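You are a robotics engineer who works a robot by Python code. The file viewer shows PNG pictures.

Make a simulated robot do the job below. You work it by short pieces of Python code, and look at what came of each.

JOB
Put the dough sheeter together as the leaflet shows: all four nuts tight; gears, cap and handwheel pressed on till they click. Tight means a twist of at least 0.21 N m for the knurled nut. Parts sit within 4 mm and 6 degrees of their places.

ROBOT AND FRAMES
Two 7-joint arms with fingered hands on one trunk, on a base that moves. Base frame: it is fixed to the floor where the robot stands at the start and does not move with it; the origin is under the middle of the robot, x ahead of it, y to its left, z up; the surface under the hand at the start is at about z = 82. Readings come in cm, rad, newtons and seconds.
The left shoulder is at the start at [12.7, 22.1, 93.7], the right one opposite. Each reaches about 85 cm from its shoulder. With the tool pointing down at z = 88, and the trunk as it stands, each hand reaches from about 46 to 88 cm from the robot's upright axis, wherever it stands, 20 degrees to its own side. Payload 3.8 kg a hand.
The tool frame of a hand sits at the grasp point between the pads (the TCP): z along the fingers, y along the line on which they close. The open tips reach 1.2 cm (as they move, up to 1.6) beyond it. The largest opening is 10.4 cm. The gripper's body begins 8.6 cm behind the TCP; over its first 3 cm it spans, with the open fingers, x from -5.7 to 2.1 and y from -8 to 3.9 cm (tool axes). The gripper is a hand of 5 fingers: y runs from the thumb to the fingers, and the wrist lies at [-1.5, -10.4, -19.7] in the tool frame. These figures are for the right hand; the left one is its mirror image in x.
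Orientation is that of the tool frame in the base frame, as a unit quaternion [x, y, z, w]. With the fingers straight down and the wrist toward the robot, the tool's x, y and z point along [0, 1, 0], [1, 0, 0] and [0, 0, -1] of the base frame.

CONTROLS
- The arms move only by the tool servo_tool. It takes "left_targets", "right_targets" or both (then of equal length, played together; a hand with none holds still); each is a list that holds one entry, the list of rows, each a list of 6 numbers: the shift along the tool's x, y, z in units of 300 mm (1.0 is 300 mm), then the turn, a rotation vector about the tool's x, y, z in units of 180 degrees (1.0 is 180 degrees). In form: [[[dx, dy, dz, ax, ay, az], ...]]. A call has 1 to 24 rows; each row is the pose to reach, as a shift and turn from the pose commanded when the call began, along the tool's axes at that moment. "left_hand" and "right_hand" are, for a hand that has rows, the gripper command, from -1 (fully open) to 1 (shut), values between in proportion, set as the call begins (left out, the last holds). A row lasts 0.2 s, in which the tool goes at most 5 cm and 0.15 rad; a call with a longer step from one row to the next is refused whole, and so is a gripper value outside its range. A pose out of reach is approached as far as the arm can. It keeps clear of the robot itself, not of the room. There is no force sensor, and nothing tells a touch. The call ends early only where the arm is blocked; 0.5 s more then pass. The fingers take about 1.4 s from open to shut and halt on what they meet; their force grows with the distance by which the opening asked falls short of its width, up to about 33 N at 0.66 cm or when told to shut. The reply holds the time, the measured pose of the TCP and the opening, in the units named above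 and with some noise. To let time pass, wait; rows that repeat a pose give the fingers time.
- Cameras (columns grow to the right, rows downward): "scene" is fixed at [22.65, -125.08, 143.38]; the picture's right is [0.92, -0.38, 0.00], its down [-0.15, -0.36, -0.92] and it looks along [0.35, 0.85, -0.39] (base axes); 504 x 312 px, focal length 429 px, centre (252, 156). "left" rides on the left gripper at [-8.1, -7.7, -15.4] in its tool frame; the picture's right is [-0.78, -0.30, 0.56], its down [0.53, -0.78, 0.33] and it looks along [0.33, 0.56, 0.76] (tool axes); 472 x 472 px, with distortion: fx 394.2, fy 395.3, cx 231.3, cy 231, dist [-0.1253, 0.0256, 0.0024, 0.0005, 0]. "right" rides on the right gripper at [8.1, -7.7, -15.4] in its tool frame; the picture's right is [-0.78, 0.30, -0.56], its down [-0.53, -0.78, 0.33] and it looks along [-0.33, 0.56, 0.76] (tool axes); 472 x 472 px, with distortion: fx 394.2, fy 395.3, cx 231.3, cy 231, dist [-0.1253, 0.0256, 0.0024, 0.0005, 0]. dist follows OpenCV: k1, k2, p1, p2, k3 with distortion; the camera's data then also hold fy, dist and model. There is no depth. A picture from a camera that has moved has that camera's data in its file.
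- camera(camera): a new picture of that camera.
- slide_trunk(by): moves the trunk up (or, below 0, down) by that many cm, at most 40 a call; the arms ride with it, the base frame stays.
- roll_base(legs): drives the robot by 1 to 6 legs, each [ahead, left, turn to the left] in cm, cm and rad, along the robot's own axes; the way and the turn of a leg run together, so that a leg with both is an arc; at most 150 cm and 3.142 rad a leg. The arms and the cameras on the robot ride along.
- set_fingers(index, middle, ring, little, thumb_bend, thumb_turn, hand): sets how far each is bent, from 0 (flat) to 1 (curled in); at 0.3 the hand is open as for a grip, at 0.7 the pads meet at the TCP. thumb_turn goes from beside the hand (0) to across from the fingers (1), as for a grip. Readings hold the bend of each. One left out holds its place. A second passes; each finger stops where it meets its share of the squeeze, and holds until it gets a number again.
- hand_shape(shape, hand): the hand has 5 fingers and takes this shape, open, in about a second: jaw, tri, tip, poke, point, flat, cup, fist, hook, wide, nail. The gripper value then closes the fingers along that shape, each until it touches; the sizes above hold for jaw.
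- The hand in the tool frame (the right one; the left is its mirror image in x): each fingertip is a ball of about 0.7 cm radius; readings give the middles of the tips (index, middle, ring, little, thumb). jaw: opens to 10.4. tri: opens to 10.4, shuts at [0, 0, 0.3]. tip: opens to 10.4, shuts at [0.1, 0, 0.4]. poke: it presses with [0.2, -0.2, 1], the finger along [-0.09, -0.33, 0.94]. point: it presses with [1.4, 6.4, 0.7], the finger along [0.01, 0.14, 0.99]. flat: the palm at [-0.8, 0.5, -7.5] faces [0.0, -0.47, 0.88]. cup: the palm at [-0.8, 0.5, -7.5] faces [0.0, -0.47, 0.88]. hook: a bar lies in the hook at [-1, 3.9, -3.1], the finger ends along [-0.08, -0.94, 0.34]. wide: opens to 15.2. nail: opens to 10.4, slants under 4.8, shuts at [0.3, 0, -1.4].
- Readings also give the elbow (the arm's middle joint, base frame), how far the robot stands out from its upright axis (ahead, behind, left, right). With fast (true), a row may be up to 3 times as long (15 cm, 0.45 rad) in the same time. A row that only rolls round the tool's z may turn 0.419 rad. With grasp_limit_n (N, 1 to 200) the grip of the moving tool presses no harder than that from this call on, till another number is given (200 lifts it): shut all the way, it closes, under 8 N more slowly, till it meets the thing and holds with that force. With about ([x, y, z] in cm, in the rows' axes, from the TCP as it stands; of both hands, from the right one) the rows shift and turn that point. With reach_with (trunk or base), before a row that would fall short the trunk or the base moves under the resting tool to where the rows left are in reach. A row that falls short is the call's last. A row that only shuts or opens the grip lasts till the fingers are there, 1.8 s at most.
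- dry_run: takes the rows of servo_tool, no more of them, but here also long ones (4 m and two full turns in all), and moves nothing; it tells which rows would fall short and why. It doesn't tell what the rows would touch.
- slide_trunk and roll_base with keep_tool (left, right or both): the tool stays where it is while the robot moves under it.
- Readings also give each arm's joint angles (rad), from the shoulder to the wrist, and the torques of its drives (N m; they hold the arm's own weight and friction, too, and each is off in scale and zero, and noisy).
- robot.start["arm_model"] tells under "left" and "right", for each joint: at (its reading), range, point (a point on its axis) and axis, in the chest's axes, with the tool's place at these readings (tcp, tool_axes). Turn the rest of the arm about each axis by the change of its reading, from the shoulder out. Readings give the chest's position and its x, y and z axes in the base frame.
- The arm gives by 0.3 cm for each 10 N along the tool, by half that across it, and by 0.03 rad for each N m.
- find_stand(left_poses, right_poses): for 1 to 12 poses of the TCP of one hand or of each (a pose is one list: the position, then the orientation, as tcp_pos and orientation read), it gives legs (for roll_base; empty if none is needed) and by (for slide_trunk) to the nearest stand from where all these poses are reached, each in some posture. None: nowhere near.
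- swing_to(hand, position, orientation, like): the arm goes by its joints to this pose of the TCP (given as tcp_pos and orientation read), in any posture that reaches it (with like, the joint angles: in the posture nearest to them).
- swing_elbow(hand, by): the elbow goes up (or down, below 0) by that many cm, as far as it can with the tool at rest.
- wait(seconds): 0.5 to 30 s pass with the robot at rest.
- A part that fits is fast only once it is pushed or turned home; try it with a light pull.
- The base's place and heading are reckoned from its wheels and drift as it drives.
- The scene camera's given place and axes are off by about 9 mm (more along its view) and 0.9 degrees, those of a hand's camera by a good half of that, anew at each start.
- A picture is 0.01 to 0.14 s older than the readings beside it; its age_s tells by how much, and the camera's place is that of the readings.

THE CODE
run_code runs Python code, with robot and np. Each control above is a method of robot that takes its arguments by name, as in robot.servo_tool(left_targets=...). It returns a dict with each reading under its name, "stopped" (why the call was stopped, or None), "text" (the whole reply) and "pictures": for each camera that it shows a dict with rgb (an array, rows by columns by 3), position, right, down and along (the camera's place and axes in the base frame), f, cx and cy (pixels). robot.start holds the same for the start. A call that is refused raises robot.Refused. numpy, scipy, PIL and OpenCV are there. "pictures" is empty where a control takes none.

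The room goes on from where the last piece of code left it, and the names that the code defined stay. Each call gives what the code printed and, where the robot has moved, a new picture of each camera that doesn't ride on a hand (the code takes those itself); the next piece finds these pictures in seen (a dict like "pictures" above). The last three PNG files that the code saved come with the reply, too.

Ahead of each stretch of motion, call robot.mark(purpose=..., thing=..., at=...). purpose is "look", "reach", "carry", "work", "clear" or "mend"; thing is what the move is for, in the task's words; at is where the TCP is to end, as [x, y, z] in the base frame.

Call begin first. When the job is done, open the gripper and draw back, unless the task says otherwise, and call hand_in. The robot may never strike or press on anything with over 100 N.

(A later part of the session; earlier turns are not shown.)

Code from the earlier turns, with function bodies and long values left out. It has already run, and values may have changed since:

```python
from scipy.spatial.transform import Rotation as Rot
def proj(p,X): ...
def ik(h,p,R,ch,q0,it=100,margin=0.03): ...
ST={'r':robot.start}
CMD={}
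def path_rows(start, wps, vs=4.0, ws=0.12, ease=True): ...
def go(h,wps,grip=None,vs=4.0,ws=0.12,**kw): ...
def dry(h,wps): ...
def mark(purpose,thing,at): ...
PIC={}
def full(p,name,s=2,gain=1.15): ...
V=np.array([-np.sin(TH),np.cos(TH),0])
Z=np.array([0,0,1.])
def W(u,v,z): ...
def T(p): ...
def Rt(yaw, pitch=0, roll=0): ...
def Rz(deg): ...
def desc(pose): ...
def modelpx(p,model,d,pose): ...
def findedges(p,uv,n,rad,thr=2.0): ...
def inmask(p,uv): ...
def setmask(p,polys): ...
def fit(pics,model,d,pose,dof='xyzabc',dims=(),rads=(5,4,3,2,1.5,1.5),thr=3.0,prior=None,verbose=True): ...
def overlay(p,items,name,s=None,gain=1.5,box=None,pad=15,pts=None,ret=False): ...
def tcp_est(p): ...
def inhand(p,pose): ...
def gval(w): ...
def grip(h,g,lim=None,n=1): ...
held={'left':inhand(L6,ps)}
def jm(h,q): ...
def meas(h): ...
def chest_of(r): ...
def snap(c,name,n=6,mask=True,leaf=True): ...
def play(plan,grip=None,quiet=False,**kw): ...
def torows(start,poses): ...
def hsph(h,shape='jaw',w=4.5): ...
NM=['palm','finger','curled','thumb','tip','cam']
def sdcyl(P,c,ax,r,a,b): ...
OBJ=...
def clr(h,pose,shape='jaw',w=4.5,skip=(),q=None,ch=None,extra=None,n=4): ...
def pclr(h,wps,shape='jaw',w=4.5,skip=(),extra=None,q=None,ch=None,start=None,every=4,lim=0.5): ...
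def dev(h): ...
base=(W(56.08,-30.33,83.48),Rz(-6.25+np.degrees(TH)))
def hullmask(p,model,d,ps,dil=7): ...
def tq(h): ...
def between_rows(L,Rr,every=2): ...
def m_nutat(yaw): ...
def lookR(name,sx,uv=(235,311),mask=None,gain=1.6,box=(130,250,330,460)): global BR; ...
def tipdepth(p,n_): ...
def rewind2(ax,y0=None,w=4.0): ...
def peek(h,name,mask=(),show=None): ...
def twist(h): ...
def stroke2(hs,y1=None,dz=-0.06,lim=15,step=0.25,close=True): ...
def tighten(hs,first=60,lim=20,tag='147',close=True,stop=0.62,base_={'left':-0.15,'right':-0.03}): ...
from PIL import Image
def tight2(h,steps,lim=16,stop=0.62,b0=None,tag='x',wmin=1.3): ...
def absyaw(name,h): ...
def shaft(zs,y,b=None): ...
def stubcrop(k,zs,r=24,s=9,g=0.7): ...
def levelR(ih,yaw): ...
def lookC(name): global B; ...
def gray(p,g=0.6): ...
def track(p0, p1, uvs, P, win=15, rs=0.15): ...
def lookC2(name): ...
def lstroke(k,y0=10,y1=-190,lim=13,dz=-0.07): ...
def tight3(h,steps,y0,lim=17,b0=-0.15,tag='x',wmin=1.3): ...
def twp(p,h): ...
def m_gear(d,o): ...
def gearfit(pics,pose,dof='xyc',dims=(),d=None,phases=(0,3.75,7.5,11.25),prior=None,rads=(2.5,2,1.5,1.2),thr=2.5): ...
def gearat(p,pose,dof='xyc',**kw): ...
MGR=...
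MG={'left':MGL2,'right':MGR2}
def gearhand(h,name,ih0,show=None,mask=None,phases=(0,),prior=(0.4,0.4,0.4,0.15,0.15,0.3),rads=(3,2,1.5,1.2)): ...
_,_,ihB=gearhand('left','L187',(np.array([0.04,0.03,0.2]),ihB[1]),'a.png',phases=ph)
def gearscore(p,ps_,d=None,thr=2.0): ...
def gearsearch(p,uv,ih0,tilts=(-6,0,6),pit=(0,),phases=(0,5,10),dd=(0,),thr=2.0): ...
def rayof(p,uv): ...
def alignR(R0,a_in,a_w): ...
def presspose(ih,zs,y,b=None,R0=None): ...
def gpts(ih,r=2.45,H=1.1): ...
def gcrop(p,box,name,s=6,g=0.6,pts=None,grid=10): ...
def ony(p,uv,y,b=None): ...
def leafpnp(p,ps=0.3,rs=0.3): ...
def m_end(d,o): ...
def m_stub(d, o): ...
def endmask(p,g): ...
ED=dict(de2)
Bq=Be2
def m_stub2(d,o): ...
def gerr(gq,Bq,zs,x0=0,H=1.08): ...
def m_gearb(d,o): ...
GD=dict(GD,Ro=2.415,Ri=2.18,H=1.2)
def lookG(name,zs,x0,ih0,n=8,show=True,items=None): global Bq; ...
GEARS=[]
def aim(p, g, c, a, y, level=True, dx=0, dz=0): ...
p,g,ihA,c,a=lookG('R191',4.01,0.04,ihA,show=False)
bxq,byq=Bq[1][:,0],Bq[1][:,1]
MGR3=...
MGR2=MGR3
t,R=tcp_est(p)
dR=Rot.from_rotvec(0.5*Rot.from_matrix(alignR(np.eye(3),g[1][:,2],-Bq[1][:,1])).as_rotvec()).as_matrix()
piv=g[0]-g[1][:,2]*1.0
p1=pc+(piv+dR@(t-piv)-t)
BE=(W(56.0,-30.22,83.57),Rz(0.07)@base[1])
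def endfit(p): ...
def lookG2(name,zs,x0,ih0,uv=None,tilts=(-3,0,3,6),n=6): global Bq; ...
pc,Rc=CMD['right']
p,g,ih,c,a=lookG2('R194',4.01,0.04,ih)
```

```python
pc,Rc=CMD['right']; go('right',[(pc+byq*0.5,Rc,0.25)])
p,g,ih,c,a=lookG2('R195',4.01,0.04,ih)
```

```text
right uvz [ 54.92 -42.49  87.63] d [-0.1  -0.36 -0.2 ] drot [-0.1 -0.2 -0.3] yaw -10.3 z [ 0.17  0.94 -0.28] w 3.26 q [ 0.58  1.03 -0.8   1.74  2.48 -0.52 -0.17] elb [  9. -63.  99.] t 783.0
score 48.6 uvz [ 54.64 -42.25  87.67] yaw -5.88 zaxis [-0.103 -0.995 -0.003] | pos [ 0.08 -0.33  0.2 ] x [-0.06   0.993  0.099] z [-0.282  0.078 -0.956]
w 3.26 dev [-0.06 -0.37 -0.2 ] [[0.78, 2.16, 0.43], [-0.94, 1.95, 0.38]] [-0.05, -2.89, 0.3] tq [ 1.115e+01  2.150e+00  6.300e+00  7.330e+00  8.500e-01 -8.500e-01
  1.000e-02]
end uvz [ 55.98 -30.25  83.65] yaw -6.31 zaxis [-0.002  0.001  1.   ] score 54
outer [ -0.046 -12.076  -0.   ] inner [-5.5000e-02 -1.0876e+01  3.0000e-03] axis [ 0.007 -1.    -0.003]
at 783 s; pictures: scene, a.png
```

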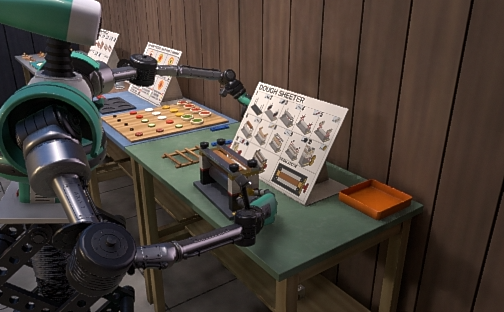

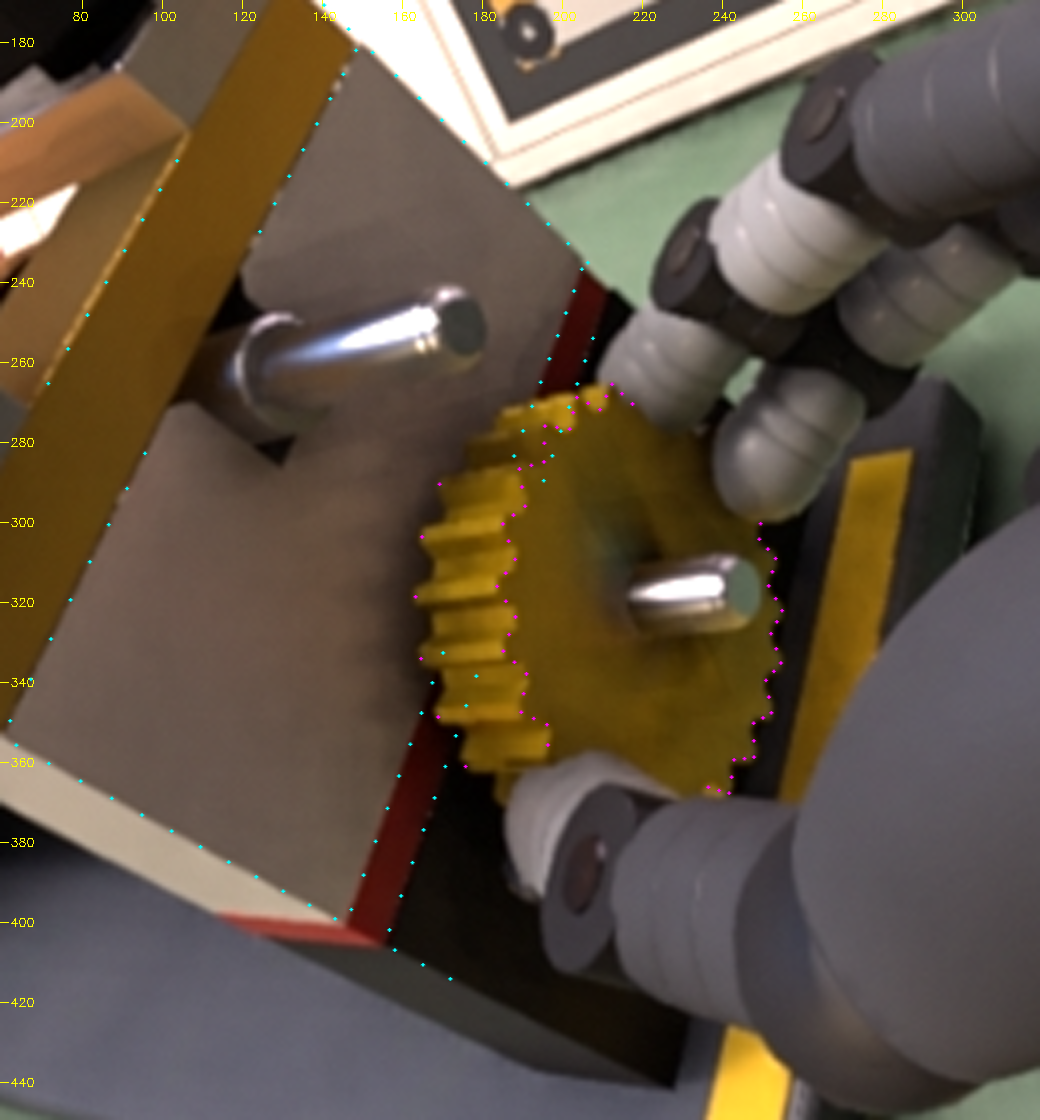

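```python
pc,Rc=CMD['right']; go('right',[(pc+byq*0.3,Rc,0.3)])
p,g,ih,c,a=lookG2('R196',4.01,0.04,ih,tilts=(0,),n=4)
pc,Rc=CMD['right']; go('right',[(pc-byq*1.1,Rc,0.37)])
p,g,ih,c,a=lookG2('R197',4.01,0.04,ih,tilts=(-3,0),n=4)
```

```text
right uvz [ 54.98 -42.45  87.63] d [-0.09 -0.62 -0.2 ] drot [-0.3 -0.2 -0.6] yaw -10.6 z [ 0.18  0.94 -0.28] w 3.26 q [ 0.58  1.03 -0.81  1.75  2.47 -0.52 -0.17] elb [  9. -63. 100.] t 783.5
score 45.4 uvz [ 54.81 -42.31  87.64] yaw -5.72 zaxis [-0.1   -0.995 -0.002] | pos [ 0.06 -0.32  0.16] x [-0.059  0.993  0.104] z [-0.283  0.083 -0.955]
w 3.26 dev [-0.02 -0.63 -0.2 ] [[0.78, 2.16, 0.43], [-0.94, 1.95, 0.38]] [-0.05, -2.89, 0.3] tq [ 1.194e+01 -1.000e-02  4.660e+00  8.270e+00  7.700e-01 -1.190e+00
 -2.000e-02]
end uvz [ 56.07 -30.32  83.63] yaw -6.20 zaxis [-0.002  0.001  1.   ] score 54
outer [ 8.0000e-03 -1.2065e+01 -3.0000e-03] inner [-2.0000e-03 -1.0865e+01  1.0000e-03] axis [ 0.008 -1.    -0.003]
right uvz [ 54.91 -42.85  87.66] d [-0.04  0.08 -0.17] drot [ 0.  -0.2 -0.2] yaw -10.2 z [ 0.17  0.95 -0.28] w 3.25 q [ 0.57  1.03 -0.79  1.73  2.48 -0.55 -0.18] elb [  9. -63.  99.] t 784.5
score 48.4 uvz [ 54.51 -42.61  87.68] yaw -5.86 zaxis [-0.102 -0.995 -0.003] | pos [ 0.08 -0.33  0.21] x [-0.061  0.994  0.094] z [-0.282  0.074 -0.957]
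w 3.25 dev [-0.04  0.07 -0.17] [[0.78, 2.16, 0.43], [-0.94, 1.95, 0.38]] [-0.05, -2.89, 0.3] tq [12.32  5.19  8.05  3.88  0.97  0.19 -0.04]
end uvz [ 55.9  -30.33  83.66] yaw -6.23 zaxis [-0.002  0.     1.   ] score 61
outer [-8.6000e-02 -1.2357e+01  1.2000e-02] inner [ -0.094 -11.157   0.016] axis [ 0.006 -1.    -0.004]
at 785 s; pictures: scene, a.png
```

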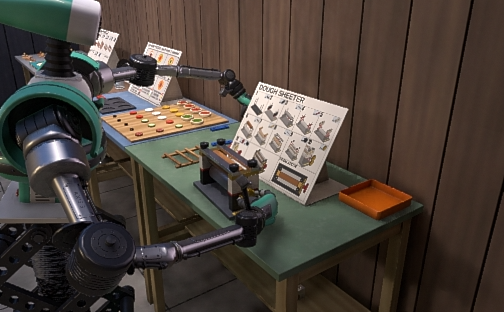

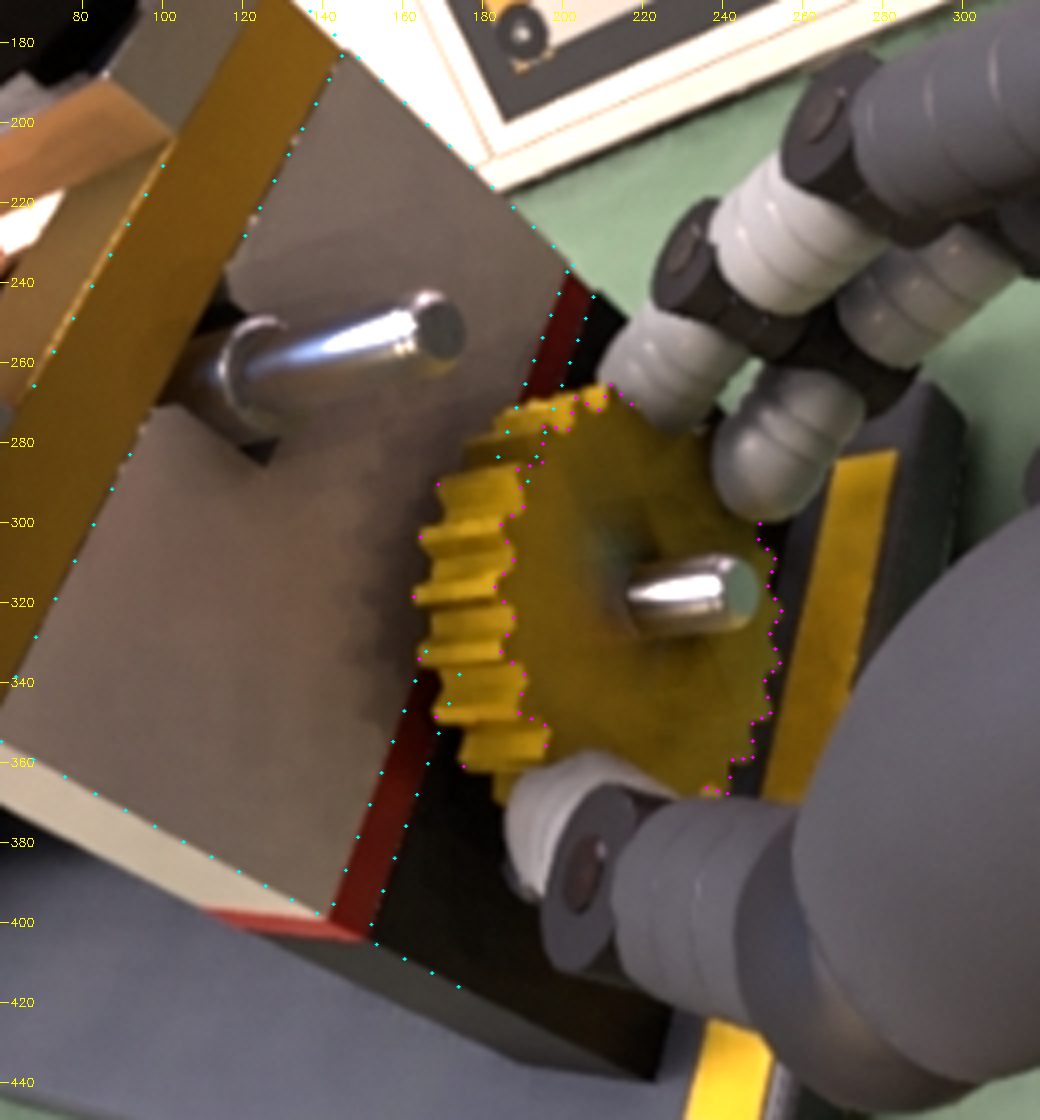

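```python
pc,Rc=CMD['right']; go('right',[(pc-byq*0.3,Rc,0.3)])
p,g,ih,c,a=lookG2('R198',4.01,0.04,ih,tilts=(0,),n=4)
ims=[np.asarray(PIC[k]['rgb'])[295:345,205:265] for k in ('R194','R195','R196','R197','R198')]
im=np.vstack([i[12:38] for i in ims]); Image.fromarray(np.clip(255*(im/255)**0.6,0,255).astype(np.uint8)).resize((im.shape[1]*8,im.shape[0]*8),Image.BICUBIC).save('b.png')
```

```text
right uvz [ 54.84 -42.82  87.69] d [-0.07  0.4  -0.14] drot [-0.  -0.3  0. ] yaw -10.0 z [ 0.17  0.95 -0.28] w 3.22 q [ 0.57  1.02 -0.79  1.73  2.48 -0.55 -0.18] elb [  9. -63.  99.] t 785.1
score 48.0 uvz [ 54.63 -42.65  87.63] yaw -5.67 zaxis [-0.099 -0.995 -0.003] | pos [ 0.09 -0.36  0.25] x [-0.062  0.994  0.094] z [-0.281  0.073 -0.957]
w 3.22 dev [-0.11  0.39 -0.14] [[0.78, 2.16, 0.43], [-0.86, 1.99, 0.35]] [-0.05, -2.89, 0.3] tq [13.4   5.37  8.7   2.12  0.95  0.73  0.06]
end uvz [ 56.02 -30.33  83.6 ] yaw -6.17 zaxis [-0.002  0.001  1.   ] score 61
outer [-8.3000e-02 -1.2407e+01  9.0000e-03] inner [ -0.093 -11.207   0.014] axis [ 0.009 -1.    -0.004]
at 785 s; pictures: scene, a.png, b.png
```

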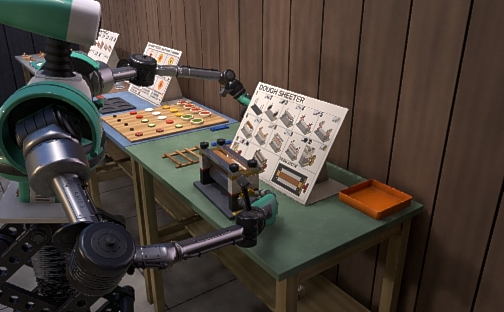

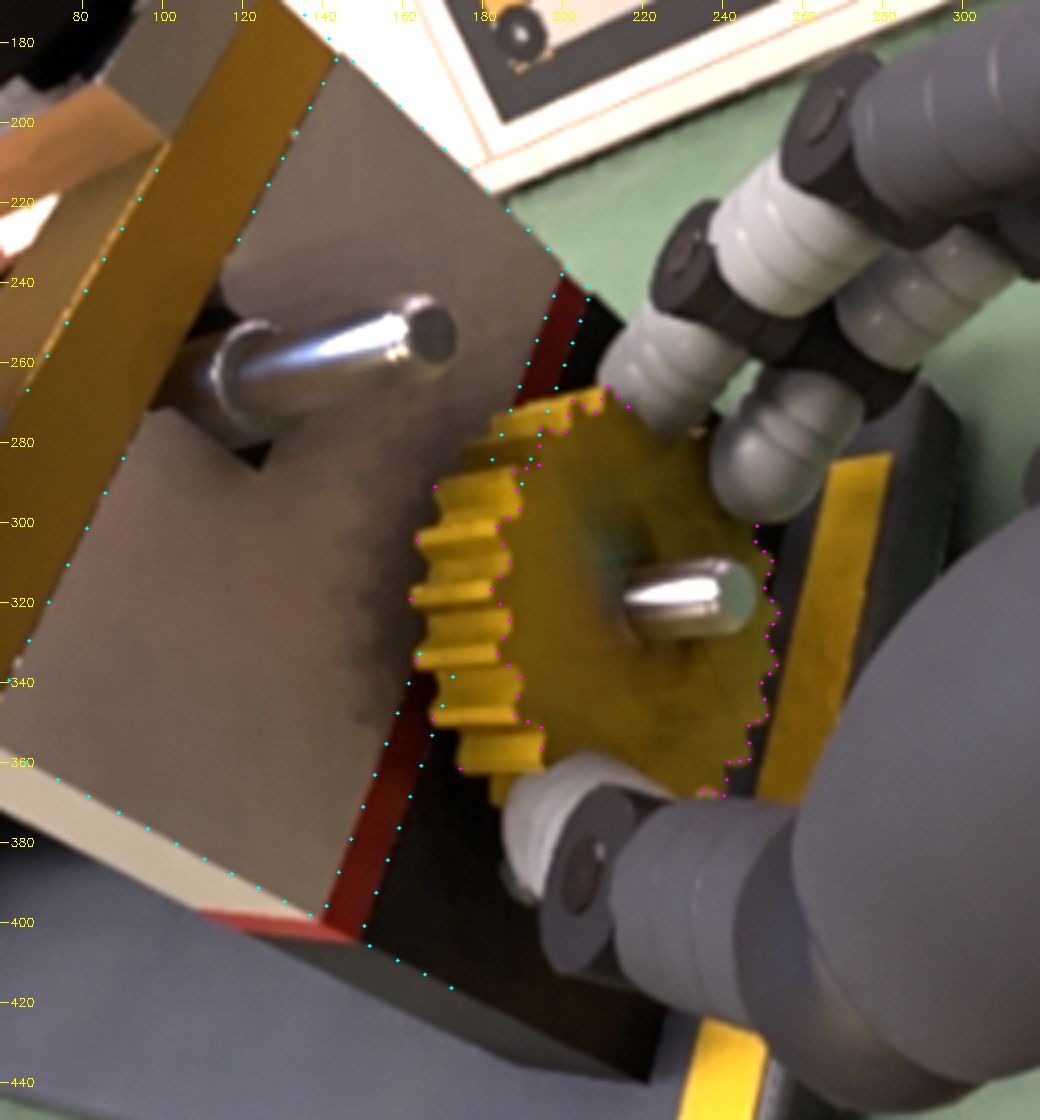

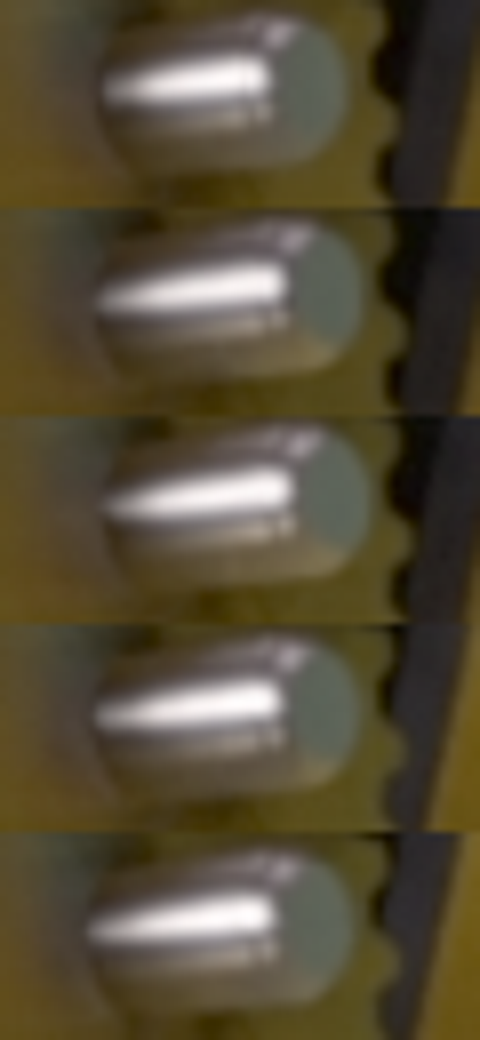

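```python
pc,Rc=CMD['right']; play({'right':[(pc+byq*0.52,Rc)]},quiet=True)
mark('clear','gear',pc-byq*4)
play({'right':[CMD['right']]},{'right':gval(6.2)},quiet=True,grasp_limit_n=200)
p=snap('right','R199',n=6,mask=False,leaf=False); setmask(p,MGR); t,R=tcp_est(p)
g,ih=gearsearch(p,np.array(proj(p,t+R@ih[0])).ravel(),ih,tilts=(0,),phases=(0,),thr=1.2); endmask(p,g); Bq=endfit(p); gerr(g,Bq,4.01,0.0,1.2)
gA_b=(Bq[1].T@(g[0]-Bq[0]),Bq[1].T@g[1])   # gear A in the base frame
setmask(p,[]); overlay(p,[(m_gear,GD,g)],'a.png',gain=2.0,box=(60,170,320,450),s=4)
_=gearhand('left','L199',ihB)
```

```text
score 76.9 uvz [ 54.63 -42.42  87.65] yaw -5.84 zaxis [-0.102 -0.995 -0.001] | pos [ 0.01 -0.33  0.16] x [-0.067  0.993  0.095] z [-0.28   0.073 -0.957]
end uvz [ 55.99 -30.25  83.63] yaw -6.19 zaxis [-0.002  0.     1.   ] score 58
outer [-3.9000e-02 -1.2242e+01  8.0000e-03] inner [-4.6000e-02 -1.1042e+01  9.0000e-03] axis [ 0.006 -1.    -0.001]
gear uvz [91.03  4.39 87.69] yaw 0.58 zaxis [-0.009 -0.007  1.   ] {} score 49.2
left pos [-0.11 -0.23  0.05] x [0.791 0.605 0.089] z [ 0.098  0.018 -0.995] w 3.44
at 787 s; pictures: scene, a.png
```

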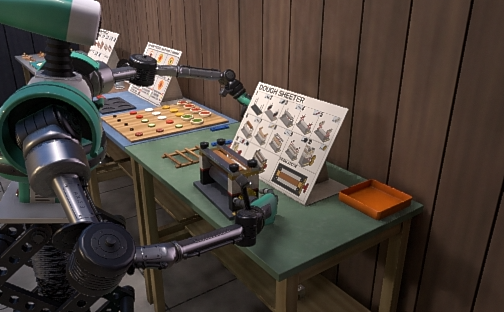

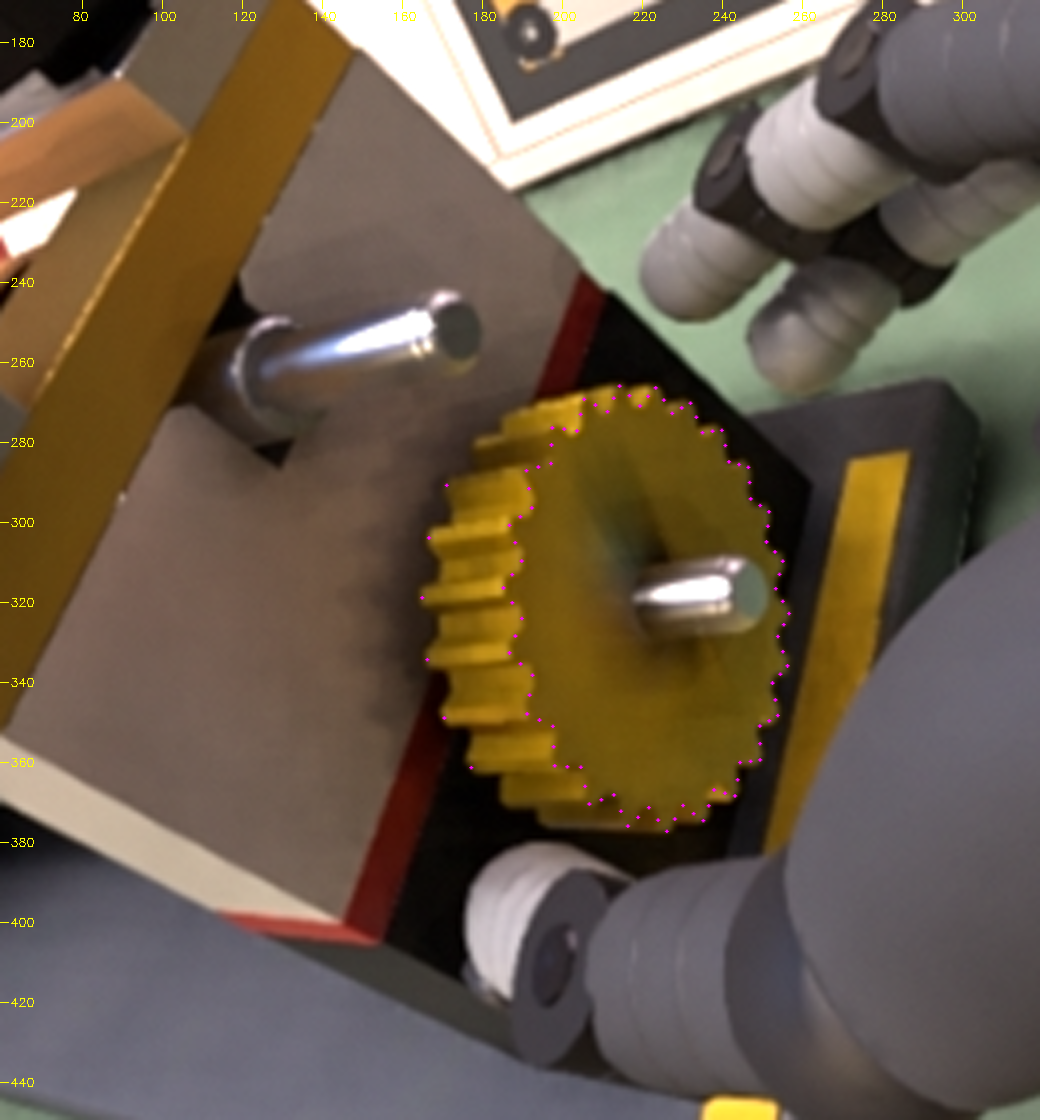

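```python
_,_,ihB=gearhand('left','L199',ihB); held['left']=ihB
OBJ['gA']=(lambda c,a:(lambda P:sdcyl(P,c,a,2.42,0,1.2)))(shaft(4.01,-12.24,BE),BE[1][:,1])
ch=chest_of(ST['r']); qL0=np.array(ST['r']['left_joint angles']); qR0=np.array(ST['r']['right_joint angles'])
def ikpath(h,p1,R1,q,start,n=5):
    for s in np.linspace(0,1,n+1)[1:]:
        R=start[1]@Rot.from_rotvec(Rot.from_matrix(start[1].T@R1).as_rotvec()*s).as_matrix(); q,e=ik(h,start[0]+(p1-start[0])*s,R,ch,q,it=25 if s<1 else 60,margin=0.15)
    return q,e
def ang(Ra,Rb): return np.degrees(Rot.from_matrix(Ra.T@Rb).magnitude())
def axrot(a,d): return Rot.from_rotvec(a*np.radians(d)).as_matrix()
aR=np.array([np.sin(np.radians(8)),0,np.cos(np.radians(8))])   # press direction in the right tool
out=[]
for H in [(50,-22,106),(55,-15,104),(48,-30,108),(56,-28,106)]:
    for az in (-25,0,20):
        for el in (-20,0,25):
            a=W(np.sin(np.radians(az))*np.cos(np.radians(el)),np.cos(np.radians(az))*np.cos(np.radians(el)),np.sin(np.radians(el)))
            Rr0=alignR(Rt(-6,0,80),aR,a); Rl0=alignR(Rt(0,0,-80),ihB[1][:,2],a)
            rr={}; ll={}
            for ph in (-45,-20,0,20,45):
                R=axrot(a,ph)@Rr0; q,e=ikpath('right',W(*H),R,qR0,CMD['right']); rr[ph]=(jm('right',q) if e<2e-3 else -1,ang(R,CMD['right'][1]))
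            for ph in (-90,-65,-45,45,65,90):
                R=axrot(a,ph)@Rl0; q,e=ikpath('left',W(*H),R,qL0,CMD['left']); ll[ph]=(jm('left',q) if e<2e-3 else -1,ang(R,CMD['left'][1]))
            for pr_,(m1,a1) in rr.items():
                for pl_,(m2,a2) in ll.items():
                    if 60<=abs(pr_-pl_)<=120 and min(m1,m2)>0.14: out.append((round(min(m1,m2),2),round(a1),round(a2),H,az,el,pr_,pl_))
print(len(out))
for o in sorted(out,key=lambda o:-min(o[0],0.4)*200+o[1]+0.5*o[2])[:20]: print(o)
```

```text
gear uvz [91.03  4.39 87.69] yaw 0.58 zaxis [-0.009 -0.006  1.   ] {} score 48.2
left pos [-0.11 -0.23  0.05] x [0.791 0.605 0.089] z [ 0.099  0.017 -0.995] w 3.44
193
(0.22, 13, 91, (56, -28, 106), 0, 0, 0, -65)
(0.21, 13, 96, (48, -30, 108), 0, 0, 0, -90)
(0.22, 23, 91, (56, -28, 106), 0, 0, 20, -65)
(0.23, 23, 96, (48, -30, 108), 0, 0, 20, -90)
(0.23, 24, 96, (48, -30, 108), 0, 0, -20, -90)
(0.27, 23, 114, (56, -28, 106), 20, 0, -20, 45)
(0.27, 36, 91, (56, -28, 106), -25, 0, 0, -90)
(0.31, 13, 154, (56, -28, 106), 0, 0, 0, 90)
(0.15, 13, 91, (55, -15, 104), 0, 0, 0, -65)
(0.16, 13, 96, (50, -22, 106), 0, 0, 0, -90)
(0.16, 13, 96, (56, -28, 106), 0, 0, 0, -90)
(0.39, 46, 125, (56, -28, 106), 20, 0, -45, 65)
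(0.15, 13, 95, (56, -28, 106), 20, 0, 0, -65)
(0.15, 13, 96, (55, -15, 104), 0, 0, 0, -90)
(0.27, 23, 125, (55, -15, 104), 20, 0, -20, 65)
(0.27, 40, 91, (56, -28, 106), -25, 0, 20, -90)
(0.27, 23, 125, (56, -28, 106), 20, 0, -20, 65)
(0.22, 13, 125, (56, -28, 106), 20, 0, 0, 65)
(0.18, 23, 90, (56, -28, 106), 0, 0, 20, -45)
(0.16, 13, 103, (56, -28, 106), 20, 0, 0, -90)
at 787 s; pictures: none, as the robot has not moved
```

```python
def hopose(H,a,phr,phl,ihL,top=(0.0,0.03,0.02),thick=1.2,tilt=8):
    aR=np.array([np.sin(np.radians(tilt)),0,np.cos(np.radians(tilt))])
    Rr=axrot(a,phr)@alignR(Rt(-6,0,80),aR,a); Rl=axrot(a,phl)@alignR(Rt(0,0,-80),ihL[1][:,2],a)
    pl_=H+a*thick/2-Rl@ihL[0]; pr_=H-a*thick/2-Rr@np.array(top); return (pl_,Rl),(pr_,Rr)
def hh(PL,PR,wl=3.8,wr=6.2,sl='tri',sr='tri'):
    A=hsph('left',sl,wl); Bs=hsph('right',sr,wr); Pa=PL[0]+A[:,:3]@PL[1].T; Pb=PR[0]+Bs[:,:3]@PR[1].T
    D=np.linalg.norm(Pa[:,None]-Pb[None],axis=2)-A[:,3][:,None]-Bs[:,3][None]; i,j=np.unravel_index(D.argmin(),D.shape); return round(D.min(),2),NM[int(A[i,4])],NM[int(Bs[j,4])]
for H in [(54,-29,107.5),(52,-31,107.5),(56,-31,107.5),(52,-26,107.5)]:
    for phr,phl in ((5,-75),(10,-70),(0,-85)):
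        PL,PR=hopose(W(*H),V,phr,phl,ihB); ql,el=ikpath('left',*PL,qL0,CMD['left']); qr,er=ikpath('right',*PR,qR0,CMD['right'])
        print(H,phr,phl,'L %.2f %.3f R %.2f %.3f'%(jm('left',ql),el,jm('right',qr),er),ql.round(1),qr.round(1),hh(PL,PR,4.5,4.5),clr('left',PL,'tri',6,(),ql)[0][0],clr('right',PR,'tri',6,(),qr)[0][0])
```

```text
(54, -29, 107.5) 5 -75 L 0.21 0.000 R 0.42 0.000 [ 0.1  0.4 -0.3  2.2  2.7 -0.4 -1.7] [ 1.2  1.1 -1.1  2.1  2.2 -0.4  0.7] (np.float64(1.31), 'tip', 'tip') (4.1, 'nLF', 'palm') (5.8, 'nRB', 'palm')
(54, -29, 107.5) 10 -70 L 0.23 0.000 R 0.43 0.000 [ 0.1  0.4 -0.3  2.3  2.6 -0.3 -1.6] [ 1.2  1.1 -1.1  2.1  2.2 -0.5  0.8] (np.float64(1.31), 'tip', 'tip') (4.1, 'nLF', 'palm') (5.6, 'nRB', 'palm')
(54, -29, 107.5) 0 -85 L 0.19 0.000 R 0.42 0.000 [ 0.1  0.5 -0.3  2.2  2.7 -0.5 -1.8] [ 1.1  1.  -1.   2.1  2.3 -0.4  0.5] (np.float64(1.55), 'tip', 'tip') (3.8, 'nLF', 'j7') (5.9, 'nRB', 'palm')
(52, -31, 107.5) 5 -75 L 0.25 0.000 R 0.38 0.000 [ 0.1  0.4 -0.4  2.2  2.6 -0.4 -1.7] [ 1.1  1.1 -1.   2.1  2.3 -0.5  0.6] (np.float64(1.31), 'tip', 'tip') (3.4, 'nLF', 'j7') (5.7, 'nRF', 'palm')
(52, -31, 107.5) 10 -70 L 0.24 0.000 R 0.38 0.000 [ 0.1  0.4 -0.4  2.3  2.6 -0.3 -1.7] [ 1.1  1.1 -1.   2.1  2.2 -0.5  0.7] (np.float64(1.31), 'tip', 'tip') (3.5, 'nLF', 'palm') (5.5, 'nRF', 'palm')
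(52, -31, 107.5) 0 -85 L 0.23 0.000 R 0.38 0.000 [ 0.1  0.4 -0.3  2.2  2.6 -0.5 -1.9] [ 1.   1.1 -0.9  2.1  2.3 -0.5  0.5] (np.float64(1.55), 'tip', 'tip') (2.8, 'nLF', 'j7') (6.0, 'nRF', 'palm')
(56, -31, 107.5) 5 -75 L 0.21 0.000 R 0.53 0.000 [ 0.2  0.4 -0.3  2.1  2.7 -0.4 -1.7] [ 1.2  1.  -1.   2.   2.3 -0.5  0.6] (np.float64(1.31), 'tip', 'tip') (2.4, 'nLF', 'j7') (5.7, 'nRB', 'palm')
(56, -31, 107.5) 10 -70 L 0.23 0.000 R 0.53 0.000 [ 0.2  0.4 -0.3  2.2  2.6 -0.3 -1.6] [ 1.2  1.  -1.1  2.   2.2 -0.6  0.7] (np.float64(1.31), 'tip', 'tip') (2.6, 'nLF', 'j7') (5.5, 'nRB', 'palm')
(56, -31, 107.5) 0 -85 L 0.18 0.000 R 0.53 0.000 [ 0.2  0.4 -0.3  2.1  2.7 -0.5 -1.8] [ 1.1  1.  -1.   2.   2.3 -0.5  0.5] (np.float64(1.55), 'tip', 'tip') (2.4, 'nLF', 'j7') (5.9, 'nRB', 'palm')
(52, -26, 107.5) 5 -75 L 0.20 0.000 R 0.32 0.000 [-0.1  0.5 -0.2  2.3  2.7 -0.4 -1.7] [ 1.3  1.1 -1.2  2.2  2.1 -0.3  0.8] (np.float64(1.31), 'tip', 'tip') (6.2, 'nLF', 'thumb') (6.4, 'nRF', 'palm')
(52, -26, 107.5) 10 -70 L 0.16 0.000 R 0.32 0.000 [-0.1  0.5 -0.2  2.3  2.6 -0.4 -1.6] [ 1.3  1.1 -1.2  2.2  2.  -0.4  1. ] (np.float64(1.31), 'tip', 'tip') (6.4, 'nLF', 'palm') (6.2, 'nRF', 'palm')
(52, -26, 107.5) 0 -85 L 0.18 0.000 R 0.31 0.000 [-0.   0.5 -0.2  2.3  2.7 -0.6 -1.8] [ 1.2  1.1 -1.2  2.2  2.1 -0.3  0.7] (np.float64(1.55), 'tip', 'tip') (5.8, 'nLF', 'thumb') (6.6, 'nRF', 'palm')
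at 787 s; pictures: none, as the robot has not moved
```

```python
HO=W(53,-27,108); PL,PR=hopose(HO,V,5,-75,ihB)
sl=lambda Ra,Rb,s:Ra@Rot.from_rotvec(Rot.from_matrix(Ra.T@Rb).as_rotvec()*s).as_matrix()
pl,Rl=CMD['left']; pr,Rr=CMD['right']
wl=[(W(83,5.5,96),sl(Rl,PL[1],0.15)),(W(69,-1,106),sl(Rl,PL[1],0.55)),(W(57,-17,108.5),sl(Rl,PL[1],0.95)),PL]
wr=[(pr-byq*3.8+Z*0.4,Rr,2.0),(W(53.5,-48,99),sl(Rr,PR[1],0.5)),(W(53,-41,107),PR[1]),(PR[0]-V*4.5,PR[1])]
ql=pclr('left',wl,'tri',3.8,extra=gpts(ihB,H=1.2),every=5); qr=pclr('right',wr,'tri',6.2,every=3)
dry('left',wl); dry('right',wr)
```

```text
[89.8  4.4 88.9] [(5.4, 'table', 'part'), (5.5, 'wall', 'palm'), (6.9, 'blue1', 'part')] e 0.000 jm 0.63
[83.   5.5 96. ] [(7.8, 'leaflet', 'finger'), (10.5, 'wheel', 'part'), (11.4, 'blue1', 'part')] e 0.000 jm 0.62
[ 76.    2.3 101. ] [(6.6, 'leaflet', 'tip'), (13.9, 'wedge', 'tip'), (14.1, 'wheel', 'part')] e 0.000 jm 0.30
[ 69.  -1. 106.] [(11.7, 'leaflet', 'part'), (16.2, 'wedge', 'tip'), (19.7, 'wheel', 'part')] e 0.000 jm 0.01
[ 63.5  -8.3 107.1] [(13.7, 'nLB', 'part'), (14.5, 'rods', 'part'), (14.7, 'barB', 'part')] e 0.005 jm 0.00
[ 62.5  -9.7 107.4] [(12.5, 'nLB', 'part'), (13.3, 'rods', 'part'), (13.4, 'nLF', 'part')] e 0.050 jm 0.00
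[ 61.4 -11.2 107.6] [(11.4, 'nLB', 'part'), (12.1, 'rods', 'part'), (12.2, 'nLF', 'part')] e 0.098 jm 0.00
[ 60.3 -12.6 107.8] [(10.4, 'nLB', 'part'), (11.0, 'nLF', 'tip'), (11.1, 'rods', 'part')] e 0.149 jm 0.00
[ 59.2 -14.1 108. ] [(9.7, 'nLB', 'tip'), (10.0, 'nLF', 'tip'), (10.3, 'rods', 'part')] e 0.204 jm 0.00
[ 58.1 -15.5 108.3] [(9.1, 'nLF', 'tip'), (9.3, 'nLB', 'tip'), (9.6, 'rods', 'tip')] e 0.261 jm 0.00
[ 57.  -17.  108.5] [(8.7, 'nLF', 'tip'), (9.0, 'rods', 'tip'), (9.2, 'nLB', 'tip')] e 0.321 jm 0.00
[ 56.4 -18.6 108.4] [(8.3, 'nLF', 'tip'), (8.4, 'rods', 'tip'), (8.9, 'nLB', 'tip')] e 0.363 jm 0.00
[ 55.7 -20.1 108.4] [(7.9, 'nLF', 'thumb'), (8.2, 'rods', 'thumb'), (8.9, 'nLB', 'tip')] e 0.408 jm 0.00
[ 55.1 -21.7 108.3] [(7.6, 'nLF', 'thumb'), (7.7, 'rods', 'thumb'), (9.0, 'nLB', 'thumb')] e 0.458 jm 0.00
[ 54.4 -23.2 108.3] [(7.1, 'nLF', 'thumb'), (7.4, 'rods', 'thumb'), (8.6, 'barF', 'thumb')] e 0.511 jm 0.00
[ 53.8 -24.8 108.2] [(6.8, 'nLF', 'thumb'), (7.0, 'rods', 'thumb'), (8.2, 'barF', 'palm')] e 0.566 jm 0.00
[ 53.2 -26.3 108.2] [(5.8, 'nLF', 'palm'), (6.6, 'rods', 'palm'), (7.0, 'barF', 'palm')] e 0.622 jm 0.00
q [ 2.67  1.87 -2.57  2.51  2.86 -0.2  -1.16]
[ 54.8 -44.6  88. ] [(1.2, 'gA', 'tip'), (2.0, 'table', 'curled'), (2.4, 'stack', 'tip')] e 0.000 jm 0.36
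[ 54.2 -47.   91.8] [(3.6, 'wood', 'tip'), (4.5, 'gA', 'tip'), (4.8, 'steel', 'tip')] e 0.000 jm 0.32
[ 53.7 -47.7  97.2] [(5.1, 'wood', 'tip'), (5.5, 'nRB', 'tip'), (5.7, 'nRF', 'tip')] e 0.000 jm 0.30
[ 53.3 -45.7 101.7] [(4.8, 'nRB', 'tip'), (5.6, 'rods', 'tip'), (5.9, 'barB', 'tip')] e 0.000 jm 0.32
[ 53.1 -42.2 105.7] [(6.6, 'nRB', 'tip'), (6.8, 'nRF', 'curled'), (6.8, 'rods', 'tip')] e 0.000 jm 0.36
[ 53.  -37.4 107.4] [(6.0, 'nRF', 'curled'), (6.1, 'nRB', 'curled'), (6.3, 'rods', 'curled')] e 0.000 jm 0.45
[ 53.  -32.1 108. ] [(6.3, 'nRB', 'palm'), (6.4, 'nRF', 'palm'), (6.5, 'rods', 'palm')] e 0.000 jm 0.42
q [ 1.05  1.1  -0.93  2.09  2.25 -0.52  0.64]
every row is in reach
left 
every row is in reach
right
at 787 s; pictures: scene
```

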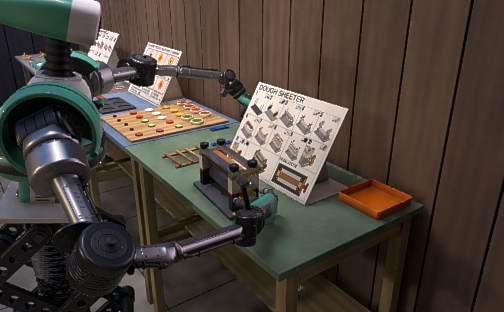

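```python
rowsL=path_rows(CMD['left'],wl,4.0,0.12); rowsR=path_rows(CMD['right'],wr,3.0,0.12); print(len(rowsL),len(rowsR))
r=robot.dry_run(left_targets=[[[float(x) for x in row] for row in torows(CMD['left'],rowsL)]]); print(r['text'][:600]); print([k for k in r.keys()])
```

```text
18 13
every row is in reach
left fingertips at the last pose, as now bent (base frame): [[57.7, -13.9, 110.6], [59.3, -13.3, 110.2], [58.0, -6.4, 107.3], [58.8, -5.6, 106.9], [57.3, -13.9, 105.7]]
['stopped', 'text', 'every row is in reach', 'left fingertips at the last pose, as now bent (base frame)', 'pictures']
at 787 s; pictures: scene
```

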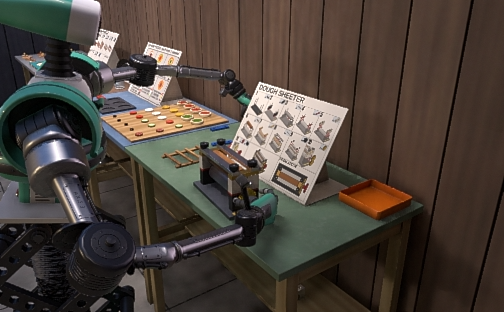

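```python
mark('carry','second gear (to hand it to the right hand)',PL[0])
ok=play({'left':rowsL,'right':path_rows(CMD['right'],wr,2.4,0.12)})
p=snap('right','R200',n=5,mask=False,leaf=False); full(p,'b.png',2,1.3)
_,gl,ihB=gearhand('left','L200',ihB,'a.png')
```

```text
left uvz [ 53.38 -26.07 108.32] d [0.22 0.27 0.13] drot [ 0.2  0.  -0. ] yaw 2.9 z [ 0.1  -0.99 -0.01] w 3.41 q [-0.04  0.22 -0.1   2.29  2.17 -0.58 -1.27] elb [25. 10. 85.] t 793.5
right uvz [ 52.89 -32.09 107.89] d [-0.08  0.03 -0.12] drot [-0.1 -0.  -0. ] yaw -0.0 z [-0.01  0.99 -0.14] w 6.37 q [ 1.    1.08 -0.87  2.09  2.19 -0.55  0.68] elb [ 13. -65. 105.] t 793.5
gear uvz [ 53.21 -26.33 108.23] yaw 0.42 zaxis [-0.007  1.    -0.001] {} score 42.8
left pos [-0.1  -0.22  0.13] x [0.802 0.592 0.079] z [ 0.091  0.011 -0.996] w 3.41
at 793 s; pictures: scene, b.png, a.png
```

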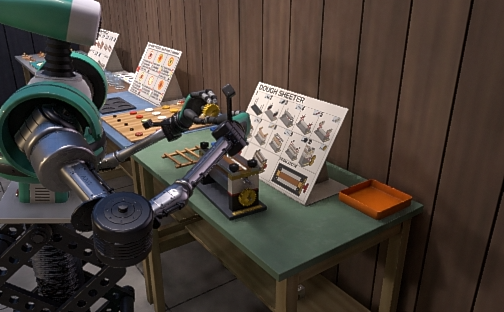

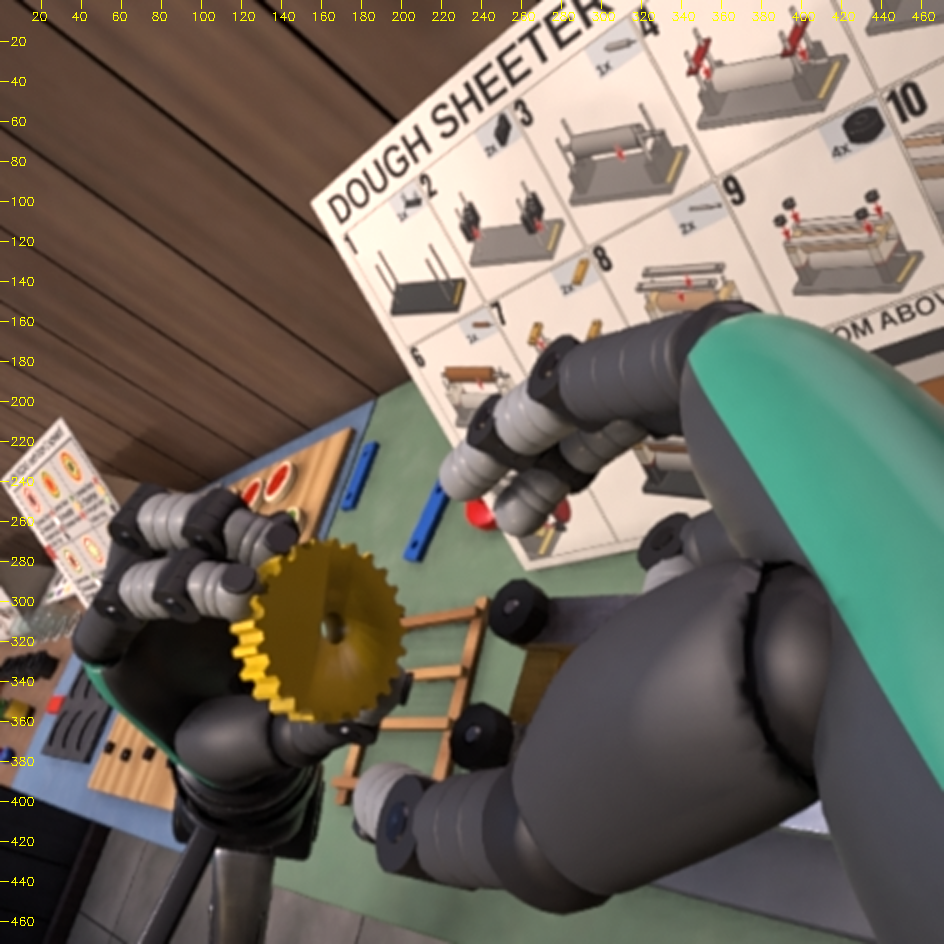

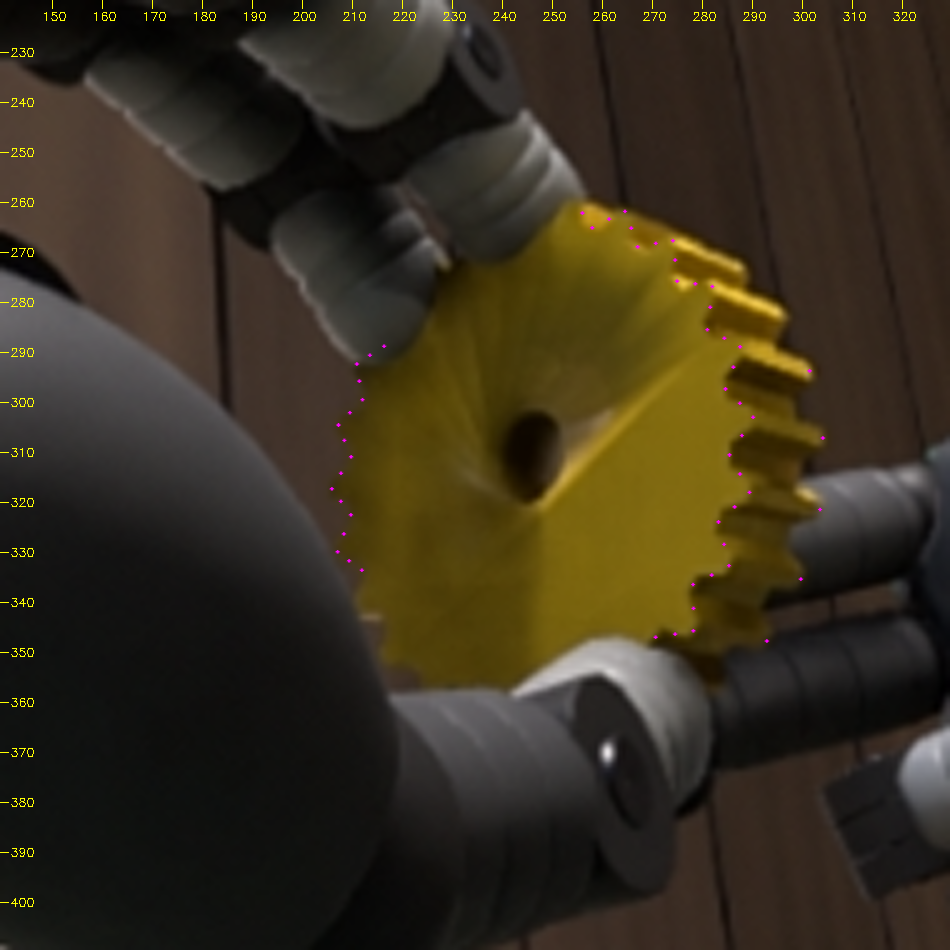

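```python
p=PIC['R200']; t,R=tcp_est(p)
flip=Rot.from_euler('x',180,degrees=True).as_matrix()
g0=(gl[0]-gl[1][:,2]*1.2,gl[1]@flip); print(np.array(proj(p,g0[0])))
setmask(p,[np.array([(100,250),(150,250),(147,278),(128,288),(122,305),(100,310)])])
g,ih=gearsearch(p,(165.5,313),inhand(p,g0),tilts=(0,),phases=(0,2.5,5,7.5,10,12.5),thr=1.5)
overlay(p,[(m_gear,GD,g)],'a.png',gain=1.8,box=(105,255,215,375),s=8); print(T(g[0]-g0[0]).round(2))
```

```text
[169.50050498 315.19931048]
score 67.2 uvz [ 53.31 -27.36 108.27] yaw 0.76 zaxis [ 0.019 -1.    -0.015] | pos [1.01 0.29 4.57] x [ 0.442  0.896 -0.05 ] z [-0.153  0.02  -0.988]
[0.09 0.17 0.04]
at 793 s; pictures: a.png
```

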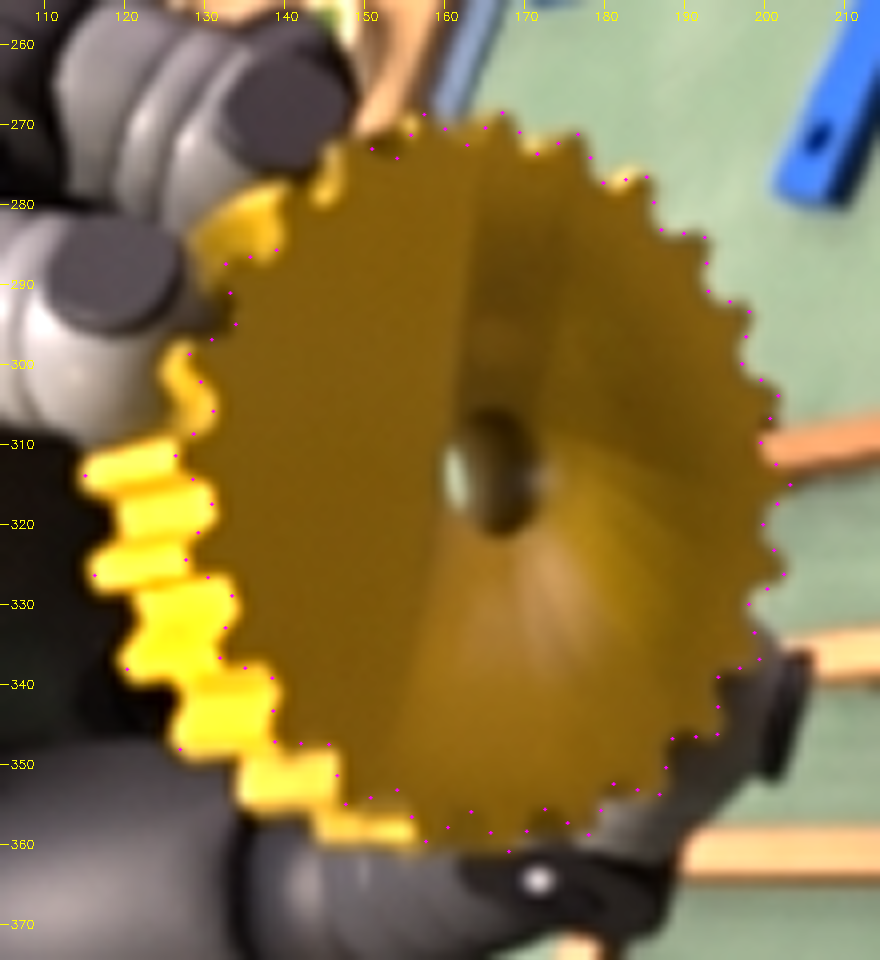

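```python
mark('reach','second gear (from the left hand)',PR[0])
pc,Rc=CMD['right']; want=np.array([-0.02,-0.12,0.0]); d=g[0]-(t+R@want)
go('right',[(pc+d-V*1.8,Rc,1.6),(pc+d,Rc,0.9)])
p=snap('right','R201',n=5,mask=False,leaf=False); setmask(p,MGR+[np.array([(120,230),(205,230),(203,270),(190,285),(180,305),(120,320)])]); t,R=tcp_est(p)
g,ih=gearsearch(p,np.array(proj(p,g[0])).ravel(),inhand(p,g),tilts=(0,),phases=(0,),thr=1.5); overlay(p,[(m_gear,GD,g)],'a.png',gain=1.6,box=(110,190,320,440),s=4)
```

```text
right uvz [ 53.36 -27.48 108.15] d [-0.04 -0.03 -0.2 ] drot [-0.1 -0.  -0. ] yaw -0.0 z [-0.01  0.99 -0.14] w 6.37 q [ 1.14  1.01 -1.04  2.14  2.   -0.43  0.89] elb [ 16. -65. 106.] t 794.6
score 65.9 uvz [ 53.29 -27.5  108.25] yaw 0.50 zaxis [ 0.014 -1.    -0.013] | pos [ 0.02 -0.12  0.04] x [ 0.469  0.881 -0.06 ] z [-0.152  0.014 -0.988]
at 795 s; pictures: scene, a.png
```

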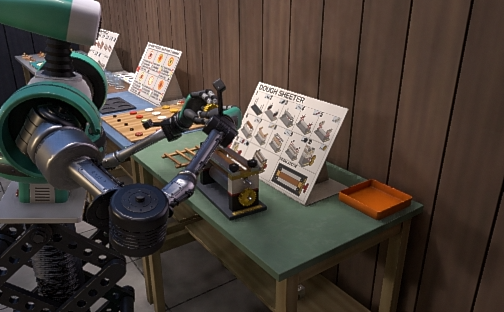

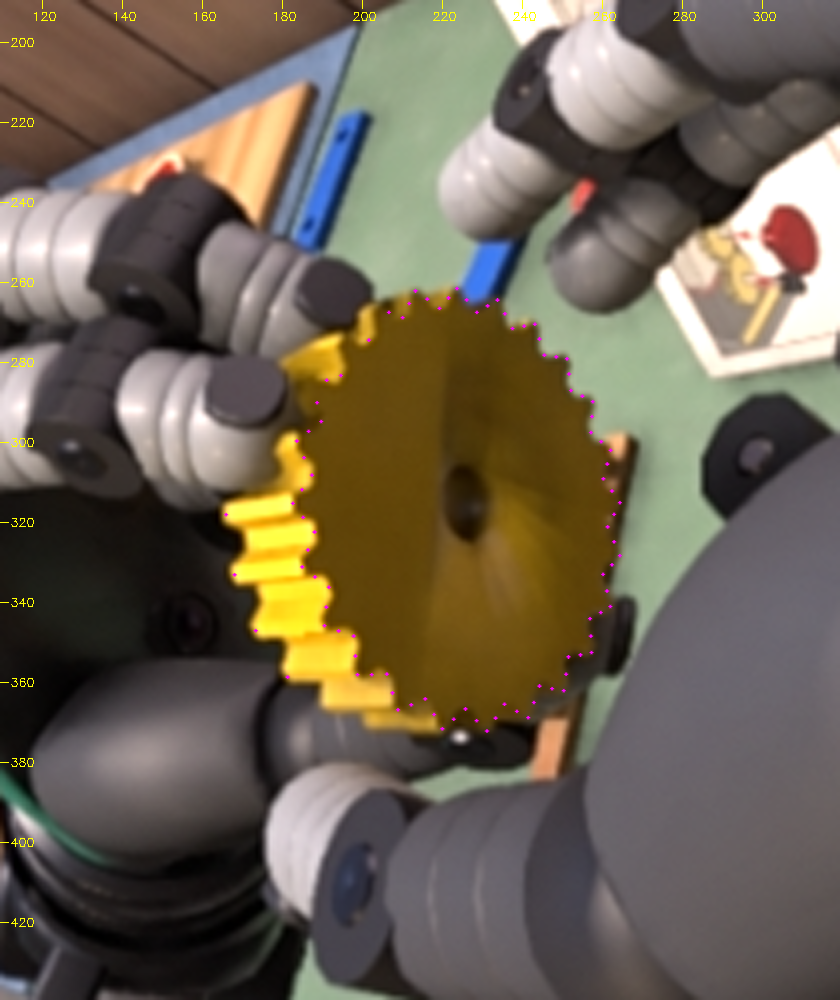

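```python
grip('right',1,lim=18); print(dev('left').round(2),ST['r']['left_gripper_width'])
p=snap('right','R202',n=4,mask=False,leaf=False); gcrop(p,(110,190,320,440),'a.png',4,0.75)
```

```text
right uvz [ 53.33 -27.5  108.12] d [-0.08 -0.05 -0.23] drot [-0.1 -0.  -0. ] yaw -0.0 z [-0.01  0.99 -0.14] w 3.6 q [ 1.14  1.01 -1.04  2.14  2.   -0.43  0.89] elb [ 16. -65. 106.] t 796.5
[[0.79, 2.48, 0.44], [-0.89, 2.49, 0.41], [-2.47, -0.71, -6.08], [-3.6, -0.83, -6.77], [-0.02, -2.8, 0.29]] [0.56, 0.58, 0.99, 1.0, 0.55, 1.0]
[0.22 0.25 0.14] 3.37
at 797 s; pictures: scene, a.png
```

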